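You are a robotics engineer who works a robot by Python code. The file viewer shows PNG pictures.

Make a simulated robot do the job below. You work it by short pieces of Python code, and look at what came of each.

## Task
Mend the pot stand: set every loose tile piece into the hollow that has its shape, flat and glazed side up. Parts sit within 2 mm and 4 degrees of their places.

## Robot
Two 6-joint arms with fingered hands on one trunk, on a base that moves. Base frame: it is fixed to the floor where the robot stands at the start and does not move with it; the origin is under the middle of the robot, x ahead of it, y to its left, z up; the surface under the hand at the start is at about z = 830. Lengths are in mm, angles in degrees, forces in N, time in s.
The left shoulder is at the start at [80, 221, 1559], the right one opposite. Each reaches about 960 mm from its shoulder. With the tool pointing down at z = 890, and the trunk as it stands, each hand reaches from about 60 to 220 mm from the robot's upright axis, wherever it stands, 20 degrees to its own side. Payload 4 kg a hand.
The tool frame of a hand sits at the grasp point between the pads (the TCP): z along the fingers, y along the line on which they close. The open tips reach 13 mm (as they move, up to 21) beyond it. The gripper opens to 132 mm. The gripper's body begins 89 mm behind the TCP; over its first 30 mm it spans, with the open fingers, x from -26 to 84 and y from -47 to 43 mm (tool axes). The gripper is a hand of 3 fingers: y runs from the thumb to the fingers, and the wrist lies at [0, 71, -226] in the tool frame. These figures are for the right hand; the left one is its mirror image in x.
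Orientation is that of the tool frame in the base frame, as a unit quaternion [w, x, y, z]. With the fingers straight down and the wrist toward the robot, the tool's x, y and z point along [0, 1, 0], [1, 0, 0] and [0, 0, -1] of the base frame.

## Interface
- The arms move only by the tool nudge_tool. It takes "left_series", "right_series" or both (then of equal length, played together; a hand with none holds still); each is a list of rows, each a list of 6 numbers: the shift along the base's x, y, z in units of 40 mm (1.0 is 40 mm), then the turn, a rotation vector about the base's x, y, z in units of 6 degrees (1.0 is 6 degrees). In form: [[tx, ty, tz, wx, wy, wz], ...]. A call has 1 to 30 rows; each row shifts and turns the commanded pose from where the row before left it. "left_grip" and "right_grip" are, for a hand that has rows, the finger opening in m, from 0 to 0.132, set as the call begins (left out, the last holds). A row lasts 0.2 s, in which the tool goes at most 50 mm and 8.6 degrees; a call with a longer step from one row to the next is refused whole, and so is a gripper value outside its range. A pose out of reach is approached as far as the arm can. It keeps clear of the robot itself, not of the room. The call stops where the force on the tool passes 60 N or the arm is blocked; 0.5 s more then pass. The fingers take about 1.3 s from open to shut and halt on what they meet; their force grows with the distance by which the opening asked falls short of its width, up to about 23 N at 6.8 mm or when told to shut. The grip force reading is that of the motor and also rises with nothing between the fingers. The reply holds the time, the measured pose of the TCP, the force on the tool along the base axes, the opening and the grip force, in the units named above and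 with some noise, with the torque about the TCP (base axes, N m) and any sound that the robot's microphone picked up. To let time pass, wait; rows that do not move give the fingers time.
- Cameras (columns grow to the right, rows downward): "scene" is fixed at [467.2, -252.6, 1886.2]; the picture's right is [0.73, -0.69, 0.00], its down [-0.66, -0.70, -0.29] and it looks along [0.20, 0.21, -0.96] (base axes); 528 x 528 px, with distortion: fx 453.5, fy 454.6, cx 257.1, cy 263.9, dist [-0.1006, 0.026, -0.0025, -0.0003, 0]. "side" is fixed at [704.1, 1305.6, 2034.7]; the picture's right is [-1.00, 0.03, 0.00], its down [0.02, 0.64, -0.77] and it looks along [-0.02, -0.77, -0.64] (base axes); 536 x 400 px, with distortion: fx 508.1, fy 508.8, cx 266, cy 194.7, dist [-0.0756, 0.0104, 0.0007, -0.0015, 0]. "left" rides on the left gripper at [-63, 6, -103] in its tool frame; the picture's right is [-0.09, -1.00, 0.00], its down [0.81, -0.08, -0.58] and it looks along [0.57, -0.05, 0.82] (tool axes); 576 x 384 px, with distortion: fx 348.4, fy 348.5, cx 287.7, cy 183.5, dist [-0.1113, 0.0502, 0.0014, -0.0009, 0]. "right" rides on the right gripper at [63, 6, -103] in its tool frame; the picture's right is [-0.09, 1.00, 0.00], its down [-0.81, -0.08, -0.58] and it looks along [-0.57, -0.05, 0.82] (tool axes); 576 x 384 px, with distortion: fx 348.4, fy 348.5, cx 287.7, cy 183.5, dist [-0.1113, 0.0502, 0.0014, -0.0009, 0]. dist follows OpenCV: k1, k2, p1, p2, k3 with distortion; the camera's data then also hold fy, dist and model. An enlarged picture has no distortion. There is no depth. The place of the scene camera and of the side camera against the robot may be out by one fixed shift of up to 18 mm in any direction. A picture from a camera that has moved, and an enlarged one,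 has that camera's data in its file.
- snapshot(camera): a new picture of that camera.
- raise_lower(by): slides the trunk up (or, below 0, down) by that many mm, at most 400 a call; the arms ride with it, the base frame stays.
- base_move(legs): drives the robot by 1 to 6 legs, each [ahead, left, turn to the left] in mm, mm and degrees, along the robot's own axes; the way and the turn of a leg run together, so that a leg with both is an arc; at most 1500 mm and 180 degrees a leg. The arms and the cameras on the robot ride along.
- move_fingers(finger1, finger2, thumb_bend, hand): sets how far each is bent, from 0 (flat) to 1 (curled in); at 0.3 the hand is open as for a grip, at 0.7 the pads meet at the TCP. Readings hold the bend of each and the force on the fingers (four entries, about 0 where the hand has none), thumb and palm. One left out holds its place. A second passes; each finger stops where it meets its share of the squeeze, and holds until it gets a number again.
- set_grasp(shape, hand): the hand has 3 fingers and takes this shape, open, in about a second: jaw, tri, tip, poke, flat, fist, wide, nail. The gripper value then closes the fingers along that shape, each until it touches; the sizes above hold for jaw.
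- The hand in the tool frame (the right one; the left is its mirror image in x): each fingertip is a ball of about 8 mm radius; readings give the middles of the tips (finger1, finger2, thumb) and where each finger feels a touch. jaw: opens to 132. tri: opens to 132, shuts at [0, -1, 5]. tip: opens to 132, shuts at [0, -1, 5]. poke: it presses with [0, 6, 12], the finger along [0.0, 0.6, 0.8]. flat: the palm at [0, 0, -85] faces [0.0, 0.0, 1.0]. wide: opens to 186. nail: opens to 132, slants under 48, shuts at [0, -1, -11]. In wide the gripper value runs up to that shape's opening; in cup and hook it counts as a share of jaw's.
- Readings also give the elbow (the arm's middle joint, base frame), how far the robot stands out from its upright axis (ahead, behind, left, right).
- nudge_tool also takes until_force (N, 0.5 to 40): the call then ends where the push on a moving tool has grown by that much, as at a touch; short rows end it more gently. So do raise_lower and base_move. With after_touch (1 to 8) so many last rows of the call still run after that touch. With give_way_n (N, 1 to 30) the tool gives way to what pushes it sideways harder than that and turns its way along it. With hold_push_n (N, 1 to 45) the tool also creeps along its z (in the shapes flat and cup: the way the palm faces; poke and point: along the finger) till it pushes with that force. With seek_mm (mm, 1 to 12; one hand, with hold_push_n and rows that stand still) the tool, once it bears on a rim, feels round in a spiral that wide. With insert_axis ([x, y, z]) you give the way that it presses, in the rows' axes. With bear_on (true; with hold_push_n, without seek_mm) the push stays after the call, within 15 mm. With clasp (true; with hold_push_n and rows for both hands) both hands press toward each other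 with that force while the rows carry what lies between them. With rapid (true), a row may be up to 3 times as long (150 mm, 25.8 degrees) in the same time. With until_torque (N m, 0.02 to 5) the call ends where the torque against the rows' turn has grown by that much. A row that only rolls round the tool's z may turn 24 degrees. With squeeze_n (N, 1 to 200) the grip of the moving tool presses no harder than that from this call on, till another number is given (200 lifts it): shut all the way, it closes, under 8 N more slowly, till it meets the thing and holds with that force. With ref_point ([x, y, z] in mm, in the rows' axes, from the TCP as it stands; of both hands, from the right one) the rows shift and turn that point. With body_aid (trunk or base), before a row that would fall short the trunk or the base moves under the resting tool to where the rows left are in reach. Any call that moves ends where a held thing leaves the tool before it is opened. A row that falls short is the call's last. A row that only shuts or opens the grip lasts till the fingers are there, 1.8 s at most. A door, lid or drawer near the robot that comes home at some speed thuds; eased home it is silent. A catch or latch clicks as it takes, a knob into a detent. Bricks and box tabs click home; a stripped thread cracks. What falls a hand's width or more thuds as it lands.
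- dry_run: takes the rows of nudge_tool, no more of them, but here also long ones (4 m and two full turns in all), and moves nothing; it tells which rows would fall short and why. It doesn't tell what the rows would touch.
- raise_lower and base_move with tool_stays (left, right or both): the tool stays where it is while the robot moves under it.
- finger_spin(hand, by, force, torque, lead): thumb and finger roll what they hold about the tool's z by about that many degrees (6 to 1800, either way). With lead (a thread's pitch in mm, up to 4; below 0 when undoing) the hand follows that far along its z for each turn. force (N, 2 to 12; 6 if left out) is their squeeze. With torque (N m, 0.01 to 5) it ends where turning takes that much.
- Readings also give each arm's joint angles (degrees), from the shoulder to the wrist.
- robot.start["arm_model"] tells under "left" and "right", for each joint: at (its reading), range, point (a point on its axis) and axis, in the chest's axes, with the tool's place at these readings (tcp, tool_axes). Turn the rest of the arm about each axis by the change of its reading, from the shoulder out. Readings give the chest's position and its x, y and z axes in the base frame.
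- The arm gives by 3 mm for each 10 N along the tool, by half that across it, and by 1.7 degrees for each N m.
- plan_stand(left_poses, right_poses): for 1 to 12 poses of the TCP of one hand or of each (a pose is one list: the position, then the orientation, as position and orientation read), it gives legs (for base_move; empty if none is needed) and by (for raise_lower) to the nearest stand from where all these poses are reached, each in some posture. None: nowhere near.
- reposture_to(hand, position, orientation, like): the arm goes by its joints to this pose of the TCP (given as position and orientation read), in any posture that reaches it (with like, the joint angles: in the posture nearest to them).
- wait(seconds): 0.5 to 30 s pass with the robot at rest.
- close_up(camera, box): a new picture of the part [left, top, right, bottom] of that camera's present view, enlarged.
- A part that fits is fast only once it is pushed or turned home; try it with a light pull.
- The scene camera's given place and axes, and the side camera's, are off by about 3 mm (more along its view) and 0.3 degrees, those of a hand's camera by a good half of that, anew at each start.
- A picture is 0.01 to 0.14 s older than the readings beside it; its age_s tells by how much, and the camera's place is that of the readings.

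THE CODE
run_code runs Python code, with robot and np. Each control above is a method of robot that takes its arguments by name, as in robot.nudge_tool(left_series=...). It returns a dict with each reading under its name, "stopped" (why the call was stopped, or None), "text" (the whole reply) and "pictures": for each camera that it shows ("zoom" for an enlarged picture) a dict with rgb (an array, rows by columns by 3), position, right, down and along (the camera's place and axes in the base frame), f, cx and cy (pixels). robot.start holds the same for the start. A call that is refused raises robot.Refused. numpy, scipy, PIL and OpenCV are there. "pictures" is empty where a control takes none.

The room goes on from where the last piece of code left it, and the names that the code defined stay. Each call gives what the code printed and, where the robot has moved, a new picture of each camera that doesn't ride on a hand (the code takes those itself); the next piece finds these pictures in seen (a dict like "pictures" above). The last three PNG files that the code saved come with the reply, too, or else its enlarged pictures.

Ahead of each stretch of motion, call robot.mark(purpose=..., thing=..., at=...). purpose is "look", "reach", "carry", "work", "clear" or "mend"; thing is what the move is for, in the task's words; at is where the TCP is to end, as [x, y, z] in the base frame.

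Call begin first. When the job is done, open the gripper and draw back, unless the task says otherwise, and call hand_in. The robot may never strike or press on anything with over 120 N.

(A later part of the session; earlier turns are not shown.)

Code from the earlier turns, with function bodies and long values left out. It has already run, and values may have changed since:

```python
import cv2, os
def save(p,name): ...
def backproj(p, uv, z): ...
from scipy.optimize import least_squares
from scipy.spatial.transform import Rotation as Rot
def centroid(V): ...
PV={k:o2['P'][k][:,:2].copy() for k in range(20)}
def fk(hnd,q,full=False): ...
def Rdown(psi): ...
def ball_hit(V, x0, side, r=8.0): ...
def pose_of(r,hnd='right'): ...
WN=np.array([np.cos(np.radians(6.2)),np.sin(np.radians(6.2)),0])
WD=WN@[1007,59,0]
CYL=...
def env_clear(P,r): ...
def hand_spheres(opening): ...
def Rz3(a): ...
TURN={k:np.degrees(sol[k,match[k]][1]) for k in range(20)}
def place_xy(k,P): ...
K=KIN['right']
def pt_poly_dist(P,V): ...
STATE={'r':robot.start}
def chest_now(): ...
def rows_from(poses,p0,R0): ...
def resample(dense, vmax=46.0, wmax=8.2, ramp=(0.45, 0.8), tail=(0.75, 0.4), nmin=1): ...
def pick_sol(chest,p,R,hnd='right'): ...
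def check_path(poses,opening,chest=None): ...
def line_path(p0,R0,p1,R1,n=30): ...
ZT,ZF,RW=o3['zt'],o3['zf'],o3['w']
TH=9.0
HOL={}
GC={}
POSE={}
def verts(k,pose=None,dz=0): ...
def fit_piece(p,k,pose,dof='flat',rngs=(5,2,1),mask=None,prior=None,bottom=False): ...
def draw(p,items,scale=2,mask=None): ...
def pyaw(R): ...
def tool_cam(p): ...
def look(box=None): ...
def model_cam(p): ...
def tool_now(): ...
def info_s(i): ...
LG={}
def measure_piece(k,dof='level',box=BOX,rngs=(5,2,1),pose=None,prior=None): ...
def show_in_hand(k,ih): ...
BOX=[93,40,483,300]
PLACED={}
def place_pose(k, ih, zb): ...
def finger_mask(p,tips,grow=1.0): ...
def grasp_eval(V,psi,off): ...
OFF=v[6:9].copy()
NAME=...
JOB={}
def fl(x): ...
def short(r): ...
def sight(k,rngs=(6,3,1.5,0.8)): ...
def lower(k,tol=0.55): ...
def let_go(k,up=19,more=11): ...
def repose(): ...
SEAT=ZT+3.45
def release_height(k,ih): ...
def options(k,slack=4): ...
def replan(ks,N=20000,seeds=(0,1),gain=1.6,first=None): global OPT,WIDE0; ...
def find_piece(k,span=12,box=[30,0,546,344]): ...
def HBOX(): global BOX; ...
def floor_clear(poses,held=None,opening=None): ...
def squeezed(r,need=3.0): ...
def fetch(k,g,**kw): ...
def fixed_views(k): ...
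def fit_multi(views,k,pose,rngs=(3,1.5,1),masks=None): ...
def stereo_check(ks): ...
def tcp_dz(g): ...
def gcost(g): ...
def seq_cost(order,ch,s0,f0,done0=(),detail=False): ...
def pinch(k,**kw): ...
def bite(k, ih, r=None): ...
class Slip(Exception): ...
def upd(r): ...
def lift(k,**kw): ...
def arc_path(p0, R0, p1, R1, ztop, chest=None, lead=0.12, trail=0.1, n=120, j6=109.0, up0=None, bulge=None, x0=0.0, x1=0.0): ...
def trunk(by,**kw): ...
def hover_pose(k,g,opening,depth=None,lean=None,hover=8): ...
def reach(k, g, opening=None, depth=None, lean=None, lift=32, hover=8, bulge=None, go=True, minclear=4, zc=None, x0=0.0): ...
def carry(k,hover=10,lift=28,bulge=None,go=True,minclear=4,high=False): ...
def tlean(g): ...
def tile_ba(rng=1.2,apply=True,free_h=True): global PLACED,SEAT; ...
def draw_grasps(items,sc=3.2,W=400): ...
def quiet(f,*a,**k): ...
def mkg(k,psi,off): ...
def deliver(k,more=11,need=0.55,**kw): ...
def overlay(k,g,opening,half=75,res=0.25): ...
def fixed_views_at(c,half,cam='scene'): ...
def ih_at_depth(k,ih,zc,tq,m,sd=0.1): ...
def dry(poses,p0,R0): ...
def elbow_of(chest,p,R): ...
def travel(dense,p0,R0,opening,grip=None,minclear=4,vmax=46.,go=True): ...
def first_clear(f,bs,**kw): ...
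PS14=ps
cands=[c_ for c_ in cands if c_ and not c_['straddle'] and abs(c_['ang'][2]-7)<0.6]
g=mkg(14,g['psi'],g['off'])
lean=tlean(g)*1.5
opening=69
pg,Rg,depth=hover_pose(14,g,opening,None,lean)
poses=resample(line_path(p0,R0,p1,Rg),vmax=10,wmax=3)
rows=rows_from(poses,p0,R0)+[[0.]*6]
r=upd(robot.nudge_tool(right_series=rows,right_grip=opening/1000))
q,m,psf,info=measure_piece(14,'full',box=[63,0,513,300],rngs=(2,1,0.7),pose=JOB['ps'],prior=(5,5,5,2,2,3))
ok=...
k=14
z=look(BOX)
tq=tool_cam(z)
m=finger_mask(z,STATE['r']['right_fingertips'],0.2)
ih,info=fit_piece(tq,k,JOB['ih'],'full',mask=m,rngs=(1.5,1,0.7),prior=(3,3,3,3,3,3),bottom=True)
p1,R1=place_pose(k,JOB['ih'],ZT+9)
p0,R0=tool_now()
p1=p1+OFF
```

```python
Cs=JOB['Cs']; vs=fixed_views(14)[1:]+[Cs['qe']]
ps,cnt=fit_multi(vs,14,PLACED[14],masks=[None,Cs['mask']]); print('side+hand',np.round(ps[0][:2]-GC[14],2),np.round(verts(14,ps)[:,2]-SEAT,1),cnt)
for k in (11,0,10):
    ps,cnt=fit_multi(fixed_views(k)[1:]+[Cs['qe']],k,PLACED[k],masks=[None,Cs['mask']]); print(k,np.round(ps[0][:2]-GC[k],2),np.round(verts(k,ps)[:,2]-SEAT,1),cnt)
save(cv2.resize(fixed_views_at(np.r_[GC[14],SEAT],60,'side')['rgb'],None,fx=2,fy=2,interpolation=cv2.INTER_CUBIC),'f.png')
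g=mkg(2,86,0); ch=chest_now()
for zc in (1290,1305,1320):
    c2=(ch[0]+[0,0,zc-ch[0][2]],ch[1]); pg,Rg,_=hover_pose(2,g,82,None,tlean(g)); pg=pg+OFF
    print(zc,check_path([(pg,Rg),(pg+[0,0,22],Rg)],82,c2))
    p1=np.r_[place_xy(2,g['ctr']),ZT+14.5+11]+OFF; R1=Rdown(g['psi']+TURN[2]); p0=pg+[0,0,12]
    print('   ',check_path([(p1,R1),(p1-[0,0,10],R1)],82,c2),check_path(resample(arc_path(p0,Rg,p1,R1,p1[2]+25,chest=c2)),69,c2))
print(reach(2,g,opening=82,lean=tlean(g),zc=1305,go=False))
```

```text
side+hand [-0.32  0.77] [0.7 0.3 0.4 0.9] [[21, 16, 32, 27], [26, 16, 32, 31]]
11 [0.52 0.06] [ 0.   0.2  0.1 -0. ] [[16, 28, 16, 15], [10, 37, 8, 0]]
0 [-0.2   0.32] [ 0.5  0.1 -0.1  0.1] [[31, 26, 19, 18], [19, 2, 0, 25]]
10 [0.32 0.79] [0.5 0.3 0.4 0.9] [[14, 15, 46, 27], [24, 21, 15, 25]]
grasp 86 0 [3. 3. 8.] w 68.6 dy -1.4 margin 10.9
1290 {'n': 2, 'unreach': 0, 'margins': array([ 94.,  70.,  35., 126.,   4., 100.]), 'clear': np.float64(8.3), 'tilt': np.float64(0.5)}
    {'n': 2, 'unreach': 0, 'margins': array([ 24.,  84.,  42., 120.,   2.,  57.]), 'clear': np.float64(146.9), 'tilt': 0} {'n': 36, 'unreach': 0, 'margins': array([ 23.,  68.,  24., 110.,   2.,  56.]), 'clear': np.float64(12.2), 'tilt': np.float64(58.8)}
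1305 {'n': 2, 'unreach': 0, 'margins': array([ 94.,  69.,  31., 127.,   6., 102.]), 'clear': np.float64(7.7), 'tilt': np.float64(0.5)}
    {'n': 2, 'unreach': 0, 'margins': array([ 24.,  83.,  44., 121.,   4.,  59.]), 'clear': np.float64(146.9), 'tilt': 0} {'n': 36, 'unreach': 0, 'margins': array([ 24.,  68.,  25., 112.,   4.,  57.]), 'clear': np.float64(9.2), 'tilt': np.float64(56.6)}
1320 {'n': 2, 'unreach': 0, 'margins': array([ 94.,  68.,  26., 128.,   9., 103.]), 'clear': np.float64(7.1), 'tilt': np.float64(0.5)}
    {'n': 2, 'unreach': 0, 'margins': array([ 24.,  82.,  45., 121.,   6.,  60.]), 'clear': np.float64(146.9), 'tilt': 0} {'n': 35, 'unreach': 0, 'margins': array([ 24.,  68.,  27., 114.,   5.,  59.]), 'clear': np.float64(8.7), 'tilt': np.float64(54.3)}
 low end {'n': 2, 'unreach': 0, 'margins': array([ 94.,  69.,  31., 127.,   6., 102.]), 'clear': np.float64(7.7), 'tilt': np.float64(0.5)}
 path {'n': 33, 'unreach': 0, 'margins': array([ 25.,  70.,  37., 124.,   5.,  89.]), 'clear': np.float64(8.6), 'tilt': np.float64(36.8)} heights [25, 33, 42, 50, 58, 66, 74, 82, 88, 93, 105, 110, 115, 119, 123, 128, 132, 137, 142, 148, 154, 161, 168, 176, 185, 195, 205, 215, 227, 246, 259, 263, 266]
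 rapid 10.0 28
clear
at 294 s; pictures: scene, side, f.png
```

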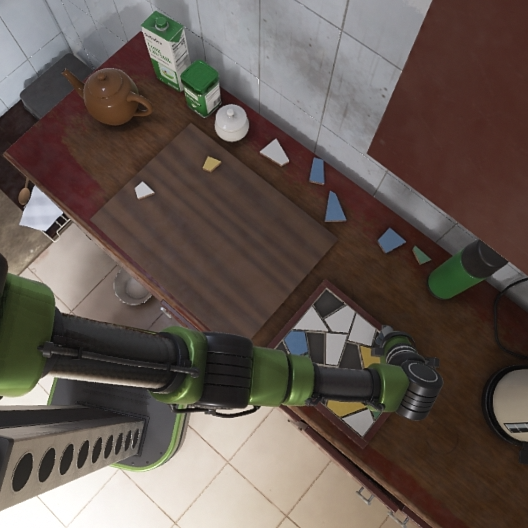

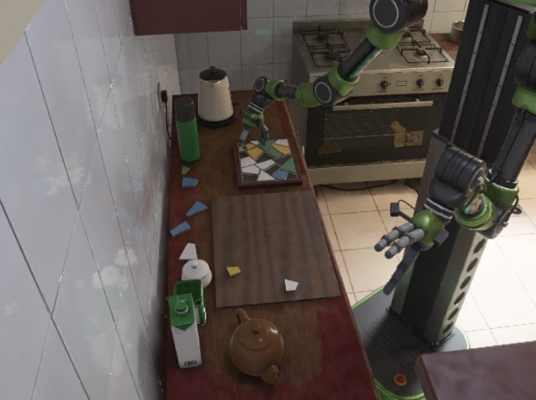

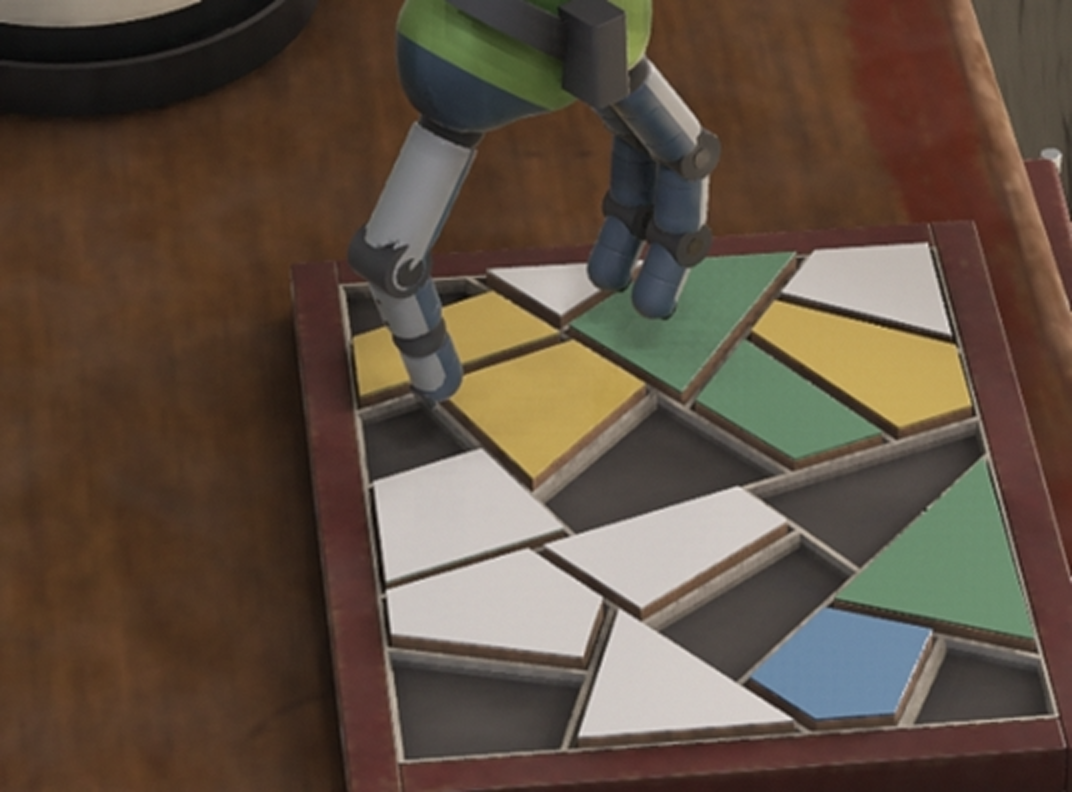

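```python
ps,cnt=fit_multi(vs,14,PLACED[14],masks=[None,Cs['mask']]); PLACED[14]=(np.r_[ps[0][:2],SEAT],Rz3(pyaw(ps[1])))
def clear_parts(chest,p,R,opening):
    q,m=pick_sol(chest,p,R); cp,cR=chest; S=hand_spheres(opening); P=p+S[:,:3]@R.T; r=S[:,3]
    _,_,pts,axs=fk('right',q,True); pts=cp+pts@cR.T; a=cR@axs[4]; W=pts[4]
    P2=[W+a*18,W-a*18,W+a*50,W-a*50]+[W+(pts[3]-W)*t for t in (0.25,0.5,0.75,1)]+[pts[2]]
    P=np.vstack([P,P2]); r=np.r_[r,[42,42,16,16,48,42,42,48,70]]; d=env_clear(P,r); o=np.argsort(d)[:4]
    return np.round(q),[(int(i),tuple(S[i].astype(int).tolist()) if i<len(S) else 'arm%d'%(i-len(S)),round(float(d[i]),1),'wall' if abs(WD-P[i]@WN-r[i]-d[i])<1e-6 else 'other') for i in o]
print(WN,WD,CYL); ch=chest_now()
for psi in (84,86,88):
    g=mkg(5,psi,0)
    for zc in (1290,1305):
        c2=(ch[0]+[0,0,zc-ch[0][2]],ch[1]); pg,Rg,_=hover_pose(5,g,58,None,tlean(g)); pg=pg+OFF
        print(zc,clear_parts(c2,pg,Rg,58))
        p1=np.r_[place_xy(5,g['ctr']),ZT+14.5+11]+OFF; R1=Rdown(g['psi']+TURN[5]); p0=pg+[0,0,12]
        print('   ',check_path(resample(arc_path(p0,Rg,p1,R1,p1[2]+19,chest=c2)),45,c2))
g=mkg(5,86,0)
try: print(reach(5,g,opening=58,lean=tlean(g),zc=1300,go=False))
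except AssertionError as e: print(e)
```

```text
[0.99415096 0.10799936 0.        ] 1007.481982706777 [((972, -366), 38, 1085), ((892, 283), 55, 915), ((903, 406), 58, 955), ((897, 531), 60, 1040), ((712, 553), 85, 950), ((730, 450), 25, 935), ((855, -615), 95, 1095)]
grasp 84 0 [8. 8. 9.] w 44.9 dy -3.5 margin 8.1
1290 (array([ 45.,  52.,  41., -39., -91., -94.]), [(21, 'arm1', 9.4, 'wall'), (20, 'arm0', 17.9, 'wall'), (4, (-38, 0, -112, 12), 21.2, 'wall'), (6, (0, 40, -185, 35), 27.0, 'wall')])
    {'n': 8, 'unreach': 0, 'margins': array([ 58.,  72.,  36., 121.,   5.,  50.]), 'clear': np.float64(8.8), 'tilt': np.float64(2.5)}
1305 (array([ 45.,  52.,  38., -39., -88., -93.]), [(21, 'arm1', 10.0, 'wall'), (20, 'arm0', 17.4, 'wall'), (4, (-38, 0, -112, 12), 21.2, 'wall'), (6, (0, 40, -185, 35), 27.0, 'wall')])
    {'n': 8, 'unreach': 0, 'margins': array([ 58.,  72.,  38., 121.,   6.,  52.]), 'clear': np.float64(9.2), 'tilt': np.float64(0.6)}
grasp 86 0 [ 6.  6. 11.] w 44.9 dy -2.7 margin 9.2
1290 (array([ 45.,  51.,  43., -39., -90., -96.]), [(21, 'arm1', 11.7, 'wall'), (20, 'arm0', 20.5, 'wall'), (4, (-38, 0, -112, 12), 20.9, 'wall'), (6, (0, 40, -185, 35), 28.4, 'wall')])
    {'n': 8, 'unreach': 0, 'margins': array([ 58.,  73.,  36., 121.,   5.,  49.]), 'clear': np.float64(11.1), 'tilt': np.float64(1.4)}
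1305 (array([ 45.,  51.,  40., -39., -88., -95.]), [(21, 'arm1', 12.2, 'wall'), (20, 'arm0', 19.9, 'wall'), (4, (-38, 0, -112, 12), 20.9, 'wall'), (6, (0, 40, -185, 35), 28.4, 'wall')])
    {'n': 8, 'unreach': 0, 'margins': array([ 58.,  73.,  38., 122.,   6.,  50.]), 'clear': np.float64(11.5), 'tilt': np.float64(0.6)}
grasp 88 0 [ 4.  4. 13.] w 45.0 dy -1.8 margin 10.4
1290 (array([ 45.,  50.,  44., -39., -89., -98.]), [(21, 'arm1', 13.9, 'wall'), (4, (-38, 0, -112, 12), 20.7, 'wall'), (20, 'arm0', 23.0, 'wall'), (6, (0, 40, -185, 35), 29.7, 'wall')])
    {'n': 8, 'unreach': 0, 'margins': array([ 58.,  74.,  36., 122.,   6.,  47.]), 'clear': np.float64(13.3), 'tilt': np.float64(0.6)}
1305 (array([ 45.,  51.,  41., -39., -87., -97.]), [(21, 'arm1', 14.4, 'wall'), (4, (-38, 0, -112, 12), 20.7, 'wall'), (20, 'arm0', 22.5, 'wall'), (6, (0, 40, -185, 35), 29.7, 'wall')])
    {'n': 8, 'unreach': 0, 'margins': array([ 58.,  74.,  37., 123.,   7.,  49.]), 'clear': np.float64(13.7), 'tilt': np.float64(0.6)}
grasp 86 0 [ 6.  6. 11.] w 44.9 dy -2.7 margin 9.2
 low end {'n': 2, 'unreach': 0, 'margins': array([ 62.,  73.,  39., 125.,  23.,  74.]), 'clear': np.float64(11.3), 'tilt': np.float64(0.6)}
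 path {'n': 30, 'unreach': 10, 'margins': array([ 24.,  66.,  16., 124.,   8.,  74.]), 'clear': np.float64(8.3), 'tilt': np.float64(1.3)} heights [26, 34, 43, 51, 60, 68, 76, 84, 92, 100, 108, 116, 124, 133, 147, 155, 163, 171, 179, 187, 195, 203, 211, 219, 235, 244, 252, 261, 267, 271]
path not good
at 294 s; pictures: none, as the robot has not moved
```

```python
g=mkg(5,85,0)
try:
    b=first_clear(lambda **kw:reach(5,g,opening=58,lean=tlean(g),zc=1300,**kw),[(-20,7),(-40,14),(-60,20),(-80,28)]); print(b)
    reach(5,g,opening=58,lean=tlean(g),zc=1300,bulge=b); print(sight(5))
    save(cv2.resize(look()['rgb'],None,fx=2,fy=2,interpolation=cv2.INTER_CUBIC),'h.png')
except AssertionError as e: print('ASSERT',e)
```

```text
grasp 85 0 [ 7.  7. 10.] w 44.9 dy -3.1 margin 8.7
(-20, 7)
 low end {'n': 2, 'unreach': 0, 'margins': array([ 62.,  72.,  38., 125.,  23.,  75.]), 'clear': np.float64(10.1), 'tilt': np.float64(0.6)}
 path {'n': 33, 'unreach': 0, 'margins': array([ 24.,  73.,  37., 124.,   6.,  75.]), 'clear': np.float64(10.1), 'tilt': np.float64(31.0)} heights [26, 34, 43, 51, 59, 67, 76, 84, 90, 93, 97, 101, 105, 110, 114, 120, 125, 139, 145, 153, 161, 169, 179, 189, 200, 211, 220, 228, 244, 252, 261, 267, 271]
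 rapid 10.0 28
 t 300.8  p [ 964.  -203.8 1126.1] yaw 84.7 [ 1. -0.] F [0.3, 0.9, 0.4] w 57.5 ff [0.0, 0.0, 0.0] tips [[12.7, 37.1, 4.6], [-12.0, 36.5, 4.9], [-0.2, -38.6, 3.1]]  [] chest z 1560.4
 t 304.3  p [ 964.8 -204.4  865.8] yaw 84.7 [ 1.  -0.2] F [-0.3, -0.4, -0.2] w 57.5 ff [0.0, 0.0, 0.0] tips [[12.7, 37.1, 4.6], [-12.0, 36.5, 4.9], [-0.2, -38.6, 3.1]]  [] chest z 1300.2
 piece moved by [ 1.5 -0.3 -0. ] 0.0 {'n': 110, 'nall': 110, 'rms': 0.053, 'edges': [25, 29, 34, 22]}
True
at 304 s; pictures: scene, side, sight.png, h.png
```

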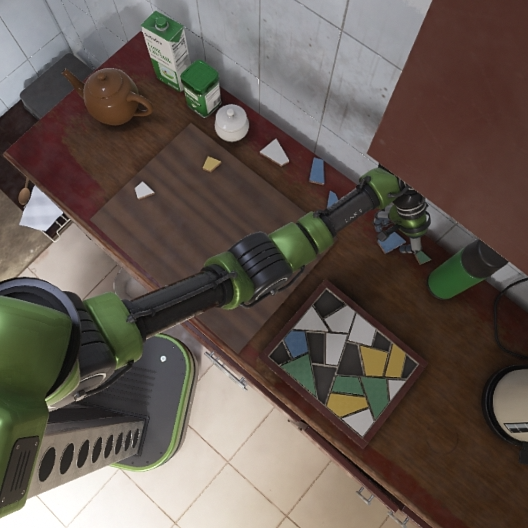

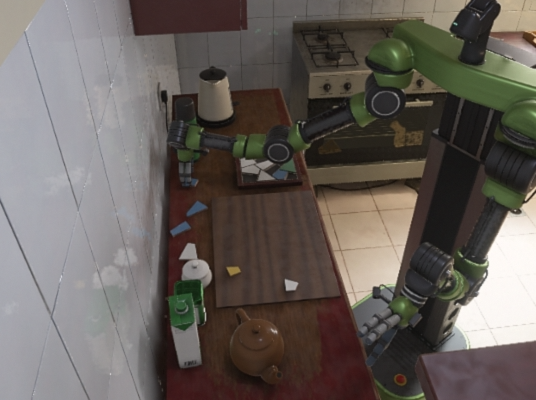

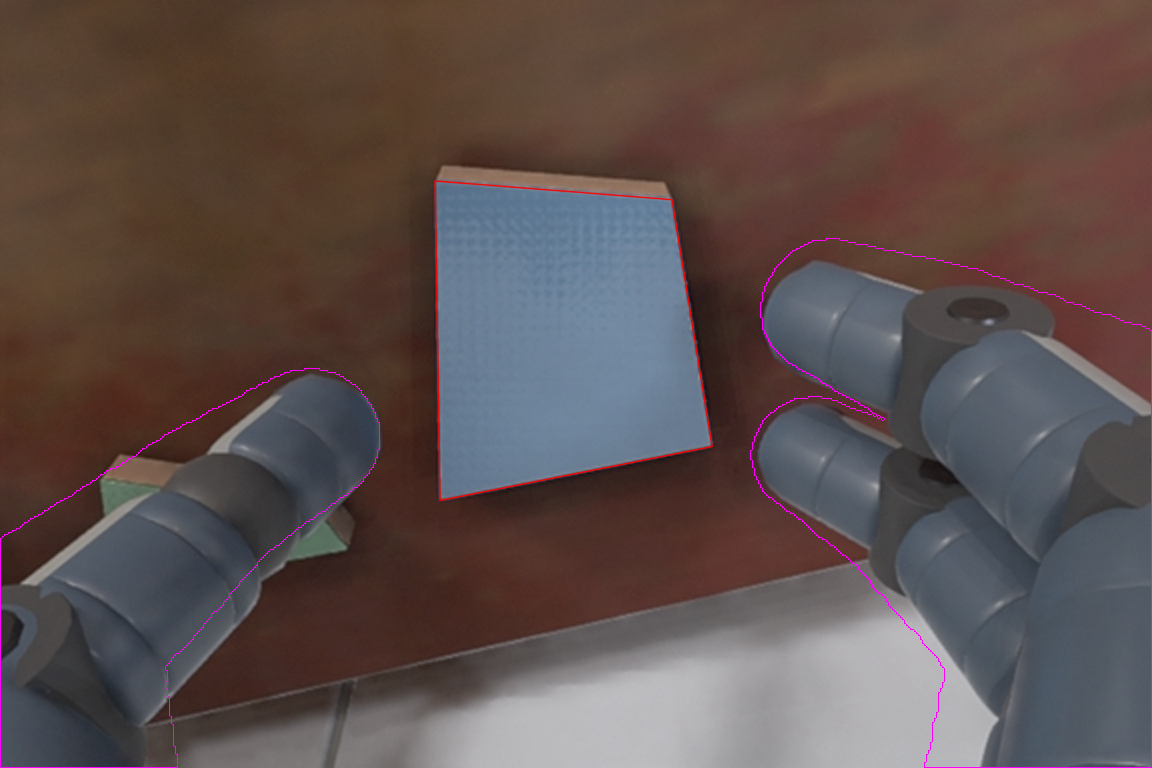

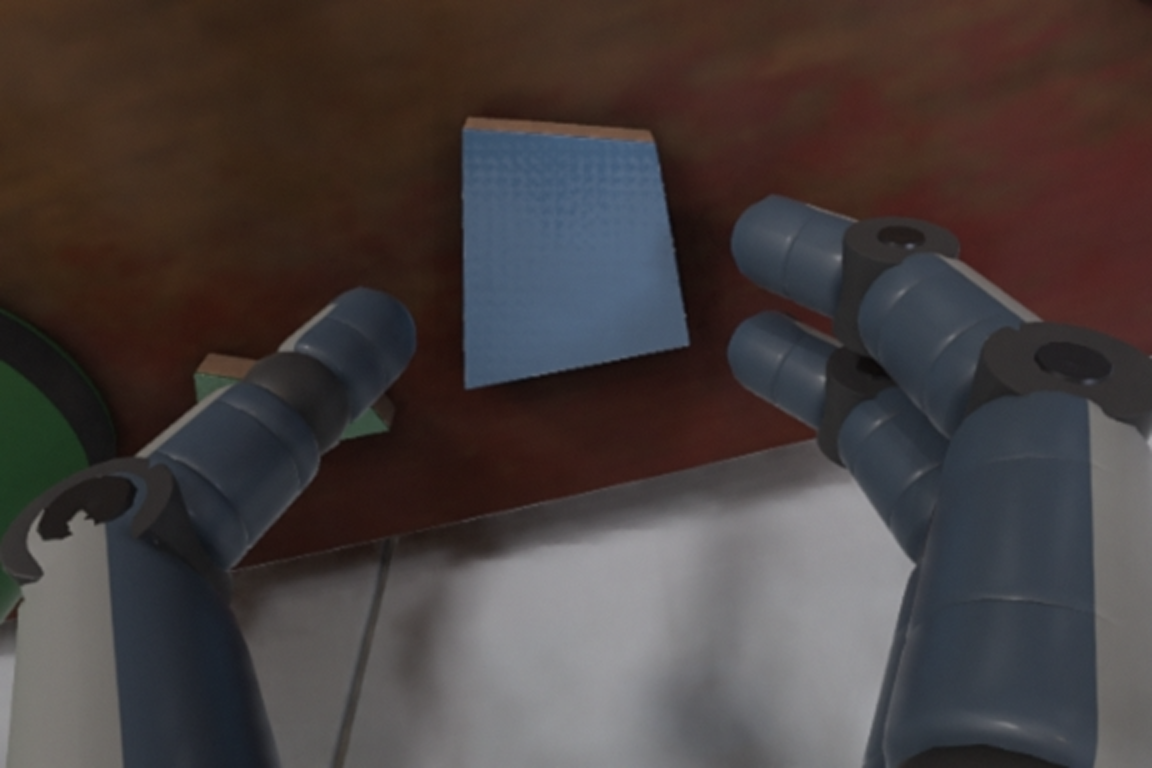

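```python
pic=look(); q=model_cam(pic); PW=dict(pic=pic,q=q,r=STATE['r'],ps=JOB['ps'])
zc=JOB['ps'][0][2]-TH
for uv in ((240,570),(500,513),(810,440)):
    X=backproj(q,np.array(uv)/2,zc).ravel(); print('wall foot',np.round(X,1),round(WD-X@WN,1))
for uv in ((2,308),(50,335),(90,375),(112,420),(115,455)):
    X=backproj(q,np.array(uv)/2,zc).ravel(); print('bottle foot',np.round(X,1),round(np.hypot(X[0]-972,X[1]+366),1))
p,R=pose_of(STATE['r']); W=p+R@K['wt']; zs=fixed_views_at((W+p)/2,170,'side'); PW['side']=zs
wl=lambda y,z:np.r_[(WD-y*WN[1])/WN[0],y,z]
save(draw(zs,[(np.array([wl(W[1],830),wl(W[1],1150),wl(W[1]-60,1150),wl(W[1]-60,830)]),(255,0,0))],3),'wall.png')
ok=pinch(5); print(ok)
if ok: ok=lift(5,side=(-3,0)); print('lift',ok)
```

```text
wall foot [1052.2 -326.2  829.1] -3.4
wall foot [1042.3 -239.1  829.1] -2.9
wall foot [1032.1 -150.8  829.1] -2.3
bottle foot [ 952.6 -339.7  829.1] 32.7
bottle foot [ 961.8 -332.7  829.1] 34.8
bottle foot [ 974.7 -329.7  829.1] 36.4
bottle foot [ 989.1 -332.3  829.1] 37.8
bottle foot [1000.6 -338.6  829.1] 39.6
 down [  2.8  -1.2 -22.3]
 t 306.6 STOP stopped in row 9 (right hand): the force on the tool changed by as muc p [ 964.1 -207.   844.9] yaw 85.3 [ 0.7 -0.3] F [0.7, 1.1, 1.1] w 57.6 ff [0.1, 0.0, 1.3] tips [[12.7, 37.1, 4.6], [-12.0, 36.5, 4.9], [-0.2, -38.6, 3.1]] [None, None, [2.3, -41.5, 13.3]] [] chest z 1300.2
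 t 308.2  p [ 965.6 -207.1  844.7] yaw 85.2 [ 0.6 -0.3] F [-0.7, -1.1, 1.6] w 40.1 ff [2.0, 2.6, 6.0] tips [[11.2, 27.4, 4.7], [-12.1, 28.6, 6.1], [0.3, -29.8, 3.5]] [[11.0, 19.8, 6.2], [-11.5, 23.5, 5.9], [-1.4, -24.8, 7.2]] [] chest z 1300.3
grasp point in tool [-1.49 -1.43  5.93] turn [0.68 0.08 1.14]
   {'n': 84, 'nall': 84, 'rms': 0.025, 'edges': [25, 19, 34, 6]} grip force 5.4
True
 bite at the pinch [1.5 0.1 2.2]
 t 309.8  p [ 964.5 -208.2  856.9] yaw 85.3 [ 0.7 -0.3] F [0.6, 0.5, -1.2] w 40.1 ff [2.1, 2.6, 4.4] tips [[11.2, 27.4, 4.7], [-12.1, 28.6, 6.1], [0.3, -29.8, 3.5]] [[10.4, 20.3, 6.2], [-11.7, 22.8, 6.4], [-1.7, -23.6, 5.8]] [] chest z 1300.3
grasp point in tool [-1.51 -1.47  6.08] turn [0.27 0.33 1.08]
   {'n': 84, 'nall': 84, 'rms': 0.027, 'edges': [25, 19, 34, 6]}
 bite [1.4 0.1 2.5]
lift True
at 310 s; pictures: scene, side, wall.png, held.png
```

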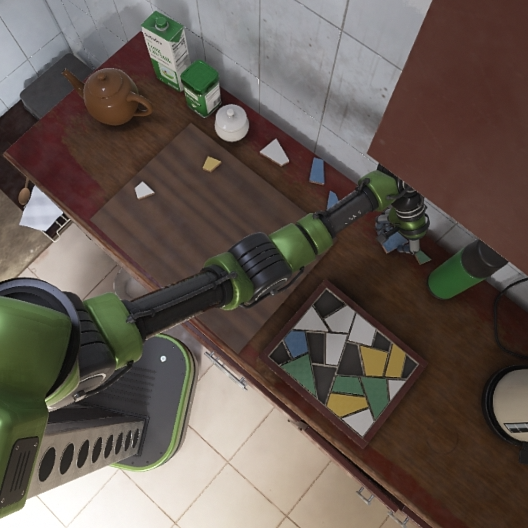

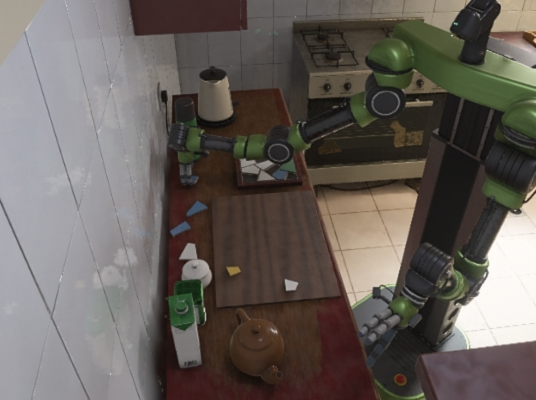

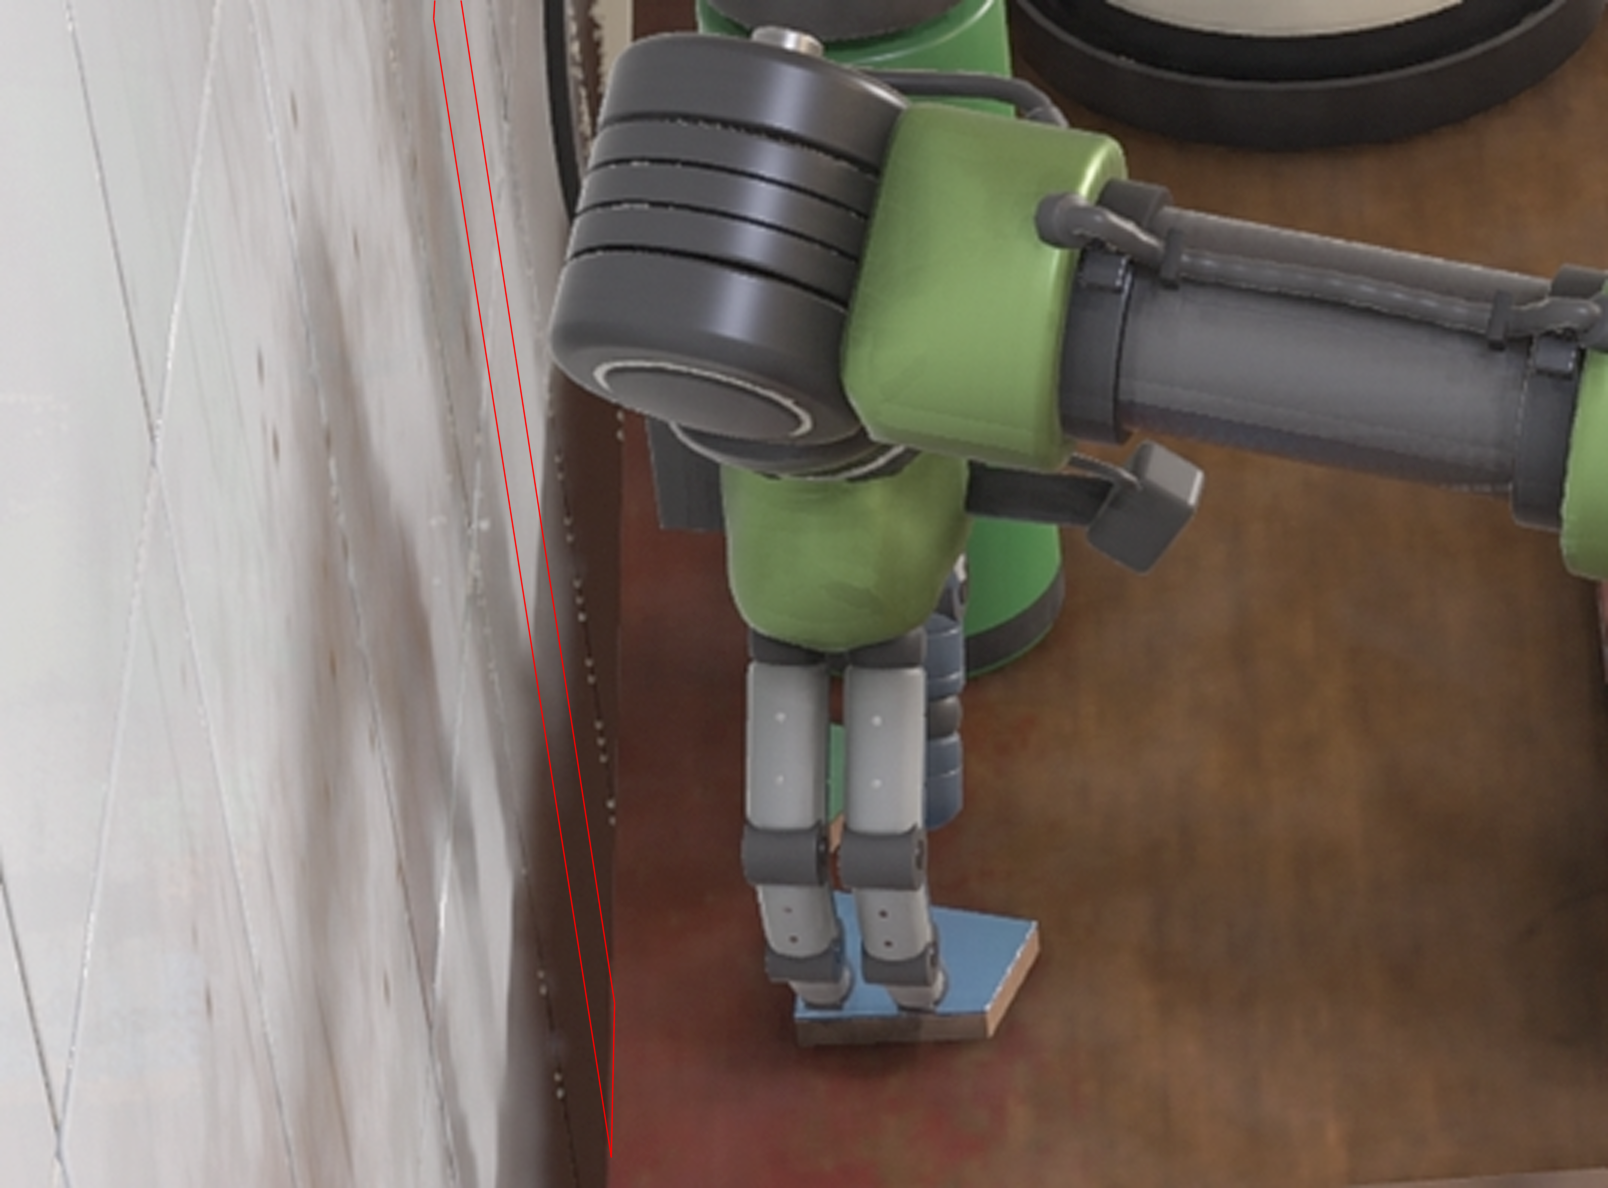

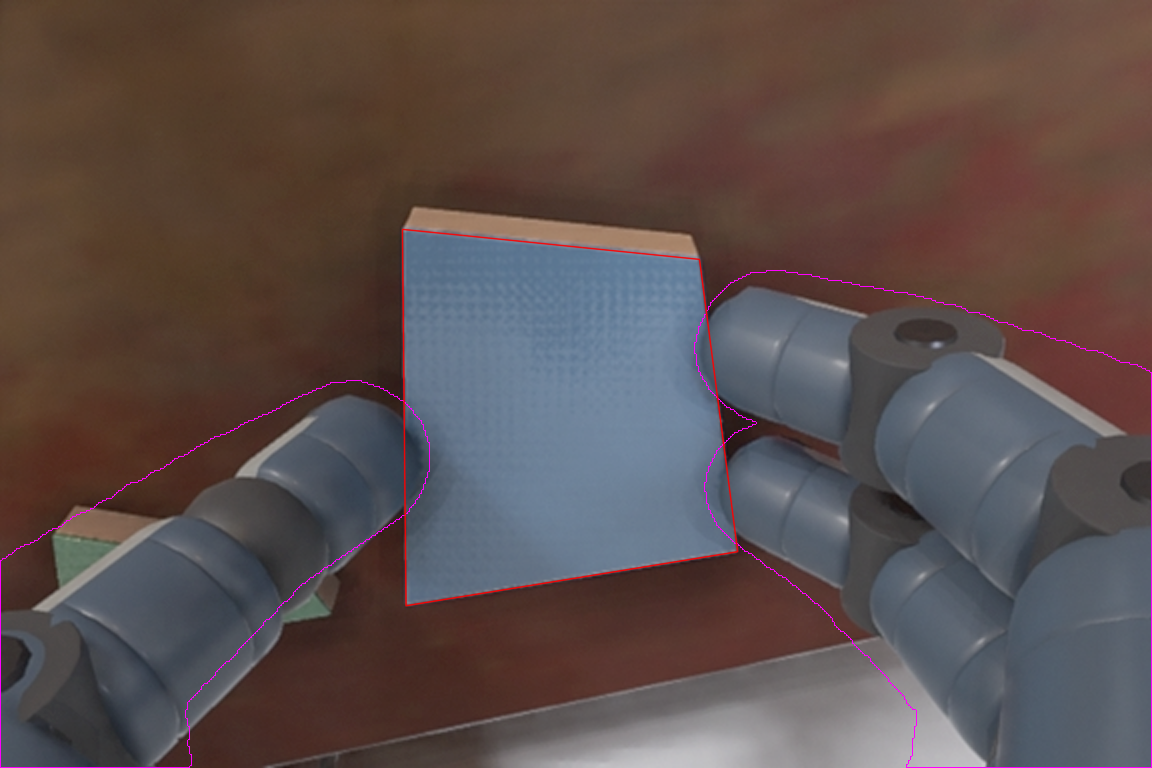

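```python
try:
    deliver(5,more=11,lift=20,hover=10)
except AssertionError as e: print('ASSERT',e)
```

```text
path {'n': 8, 'unreach': 0, 'margins': array([ 58.,  74.,  37., 123.,   6.,  51.]), 'clear': np.float64(13.1), 'tilt': np.float64(0.6)} heights [19, 30, 23, 22, 16, 15, 13, 5]
 t 312.8  p [ 736.4 -205.4  876. ] yaw 88.9 [ 0.5 -0.2] F [0.3, -1.1, -1.0] w 40.1 ff [2.0, 2.5, 4.2] tips [[11.2, 27.4, 4.7], [-12.1, 28.6, 6.1], [0.3, -29.8, 3.5]] [[10.6, 20.5, 6.0], [-11.8, 23.2, 5.5], [-0.9, -22.3, 5.5]] [] chest z 1299.8
   in hand [-1.7 -1.5  6.3] 84 84 0.031 | stand 144 76 104 0.131 [-0.61  0.71  0.57] | over hollow [-2.23  0.02  9.15] [0.1 0.3 0.1] gaps [ 3.9  1.2 -0.6  1.4]
 release at 3.3 [-0.6, 0.3, 3.3]
 t 313.6  p [ 737.9 -205.9  871.5] yaw 88.9 [ 0.1 -0.6] F [0.4, -0.6, 0.2] w 40.1 ff [2.0, 2.6, 4.3] tips [[11.2, 27.4, 4.7], [-12.1, 28.6, 6.1], [0.3, -29.8, 3.5]] [[10.2, 19.4, 6.1], [-12.6, 23.2, 5.9], [-1.2, -23.1, 6.2]] [] chest z 1299.8
   in hand [-1.7 -1.5  6.4] 84 84 0.032 | stand 127 70 97 0.124 [-0.12  0.14  1.17] | over hollow [0.57 0.45 5.13] [-0.1 -0.   0. ] gaps [1.  2.2 2.1 1.3]
 t 314.5  p [ 737.8 -205.5  870.7] yaw 88.9 [ 0.1 -0.6] F [-0.3, -0.7, -1.0] w 40.1 ff [2.0, 2.6, 4.3] tips [[11.2, 27.4, 4.7], [-12.1, 28.6, 6.1], [0.3, -29.8, 3.5]] [[11.2, 19.6, 6.8], [-11.9, 23.1, 5.9], [-0.6, -23.3, 5.8]] [] chest z 1299.8
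   in hand [-1.7 -1.5  6.4] 84 84 0.03 | stand 135 74 96 0.137 [ 0.38 -0.49 -0.9 ] | over hollow [-0.4  -0.31  3.87] [-0.1  0.   0. ] gaps [2.1 1.2 1.3 1.9]
least gap 1.22
 t 316.8  p [ 738.1 -206.2  890. ] yaw 88.9 [ 0.1 -0.6] F [0.5, 0.3, -0.1] w 53.5 ff [0.0, 0.0, 0.1] tips [[11.8, 35.0, 5.6], [-12.5, 35.6, 5.8], [0.5, -36.5, 3.8]]  [] chest z 1299.8
  stand 137 57 108 0.081 | free fit corner heights [0.5 0.4 0.7 0.8] {'n': 93, 'nall': 93, 'rms': 0.023, 'edges': [25, 29, 17, 22]}
  flat fit [ 0.32 -0.41] 0.04 gaps [1.35 1.29 2.04 2.07] 93 93 0.078 SEATED
at 317 s; pictures: scene, side, over.png, seat.png
```

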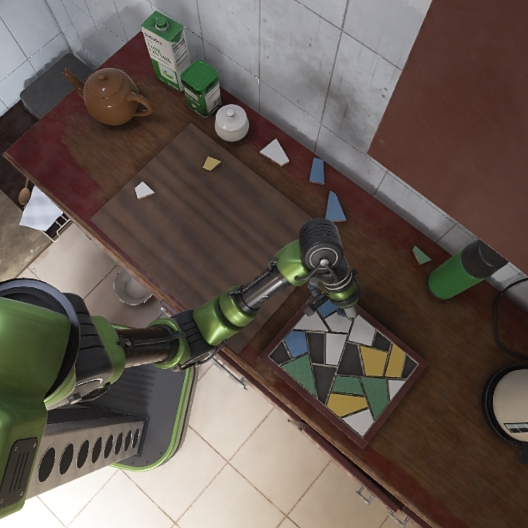

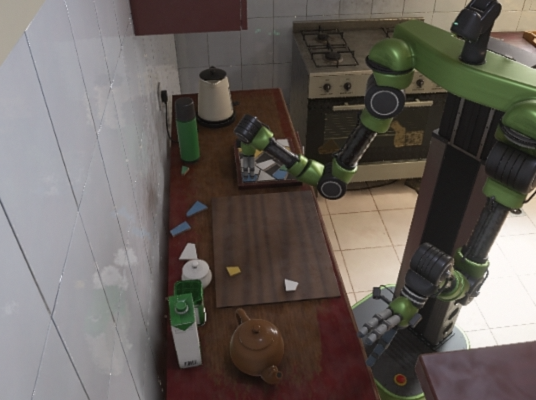

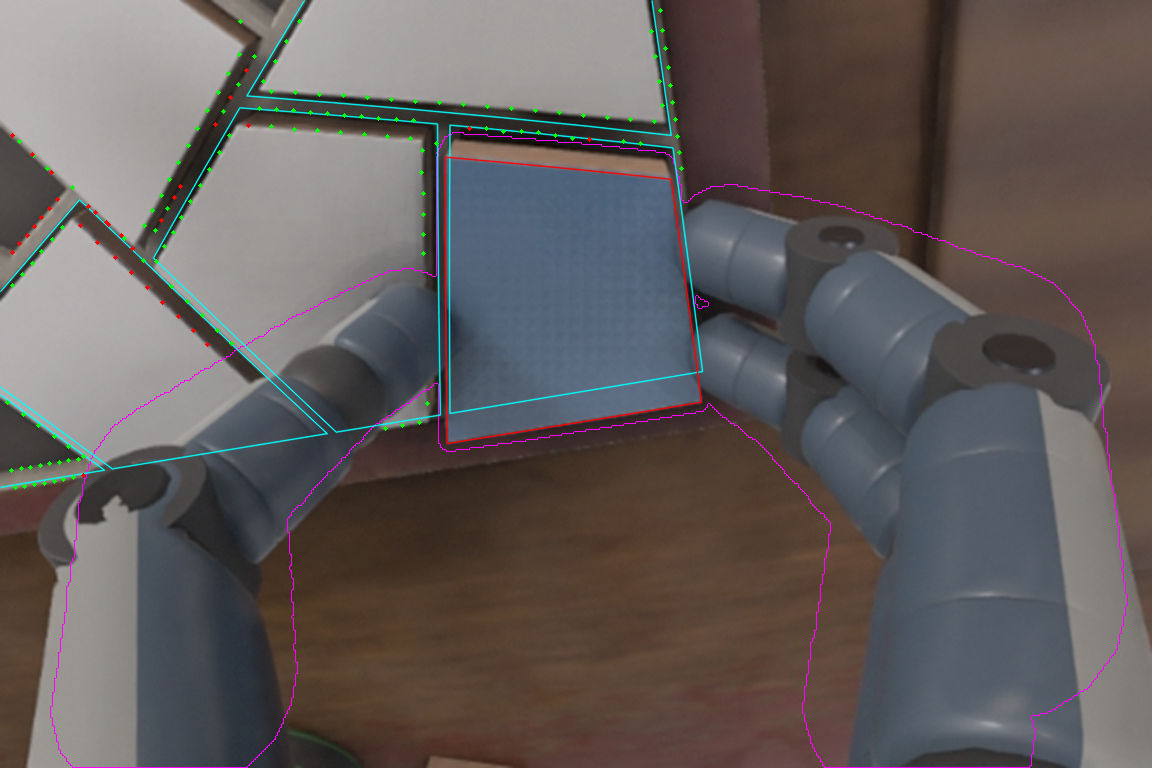

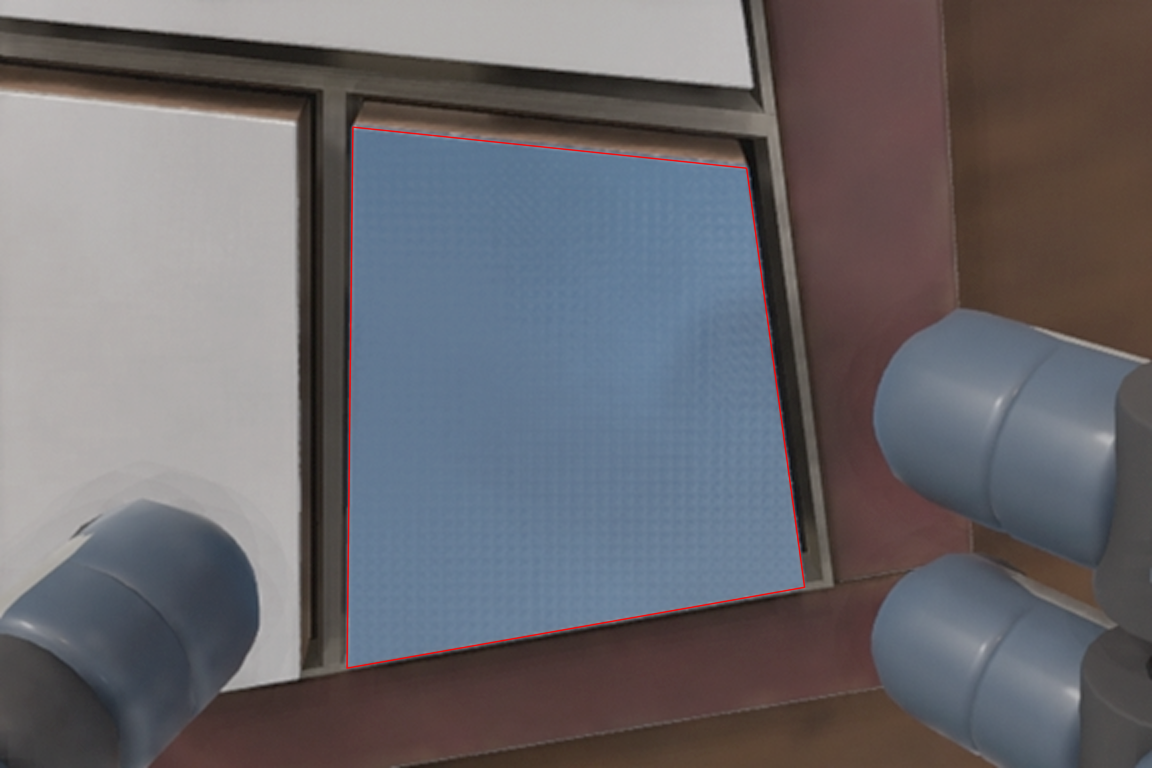

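```python
print(np.round(PV[6],1),'turn',TURN[6],np.round(GC[6]))
Pb=np.array([(952.6,-339.7),(961.8,-332.7),(974.7,-329.7),(989.1,-332.3),(1000.6,-338.6)]); s_=least_squares(lambda v:np.hypot(*(Pb-v[:2]).T)-v[2],[975,-368,38]); print('bottle',np.round(s_.x,1))
def grasp_any(V,psi,off):
    c=centroid(V); A=Rdown(psi)[:2,:2]; Vl=(V-c)@A-[off,0]
    hs=[ball_hit(Vl,12,1,7.5),ball_hit(Vl,-12,1,7.5),ball_hit(Vl,0,-1,8.5)]
    if any(x is None for x in hs): return None
    ang=[np.degrees(np.arctan2(x[2][0],abs(x[2][1]))) for x in hs]; yf=(hs[0][0]+hs[1][0])/2; mid=(yf+hs[2][0])/2
    return dict(psi=psi,off=off,ang=ang,margin=min(x[4] for x in hs),width=yf-hs[2][0]-16,dy=hs[0][0]-hs[1][0],ctr=c+A@[off,mid],edges=[x[3] for x in hs],tips=np.array([c+A@[off+xx,x[0]] for xx,x in zip((12,-12,0),hs)]),straddle=hs[0][3]!=hs[1][3])
ch=chest_now(); its=[]
for psi in range(68,104,4):
    L=[grasp_any(PV[6],psi,off) for off in np.arange(-8,8,0.25)]; L=[x for x in L if x]
    if not L: continue
    g=min(L,key=lambda x:abs(x['dy'])); its.append((6,g)); op=g['width']+14
    p=np.r_[g['ctr'],838.1+(-8 if op<=48 else 5.5)]+OFF; R=Rdown(psi)
    print(psi,g['off'],np.round(g['ang']),g['edges'],'w %.1f dy %.1f'%(g['width'],g['dy']),clear_parts(ch,p,R,op) if pick_sol(ch,p,R)[0] is not None else None)
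save(draw_grasps(its[:8],sc=4),'gr.png')
save(np.hstack([cv2.resize(fixed_views_at(POSE[6][0],100,'scene')['rgb'],(760,760),interpolation=cv2.INTER_CUBIC),cv2.resize(fixed_views_at(POSE[6][0],100,'side')['rgb'],(1018,760),interpolation=cv2.INTER_CUBIC)]),'f.png')
```

```text
[[ 997.9 -255.3]
 [ 999.8 -306.5]
 [ 972.6 -295.4]
 [ 988.  -257.9]] turn 117.4295744524815 [ 764. -435.]
bottle [ 976.9 -364.9   35.2]
68 5.0 [ 60. -66.   0.] [-1, 0, 1] w 36.8 dy -0.1 None
72 3.5 [ 61. -70.   4.] [-1, 0, 1] w 37.1 dy 0.2 None
76 2.0 [ 63. -74.   8.] [-1, 0, 1] w 37.7 dy 0.0 None
80 0.5 [ 66. -78.  12.] [-1, 0, 1] w 38.7 dy -0.8 None
84 -1.25 [ 65. -82.  16.] [-1, 0, 1] w 40.0 dy -0.6 None
88 -3.0 [ 64. -79.  20.] [-1, -1, 1] w 42.0 dy -1.1 None
92 -5.0 [ 60. -85.  24.] [-1, -1, 1] w 43.6 dy 0.8 None
96 -6.5 [ 62. -71.   9.] [2, -1, -1] w 45.6 dy -0.6 None
100 -8.0 [ 58. -65. -13.] [2, -1, -1] w 45.8 dy -0.9 None
at 317 s; pictures: gr.png, f.png
```

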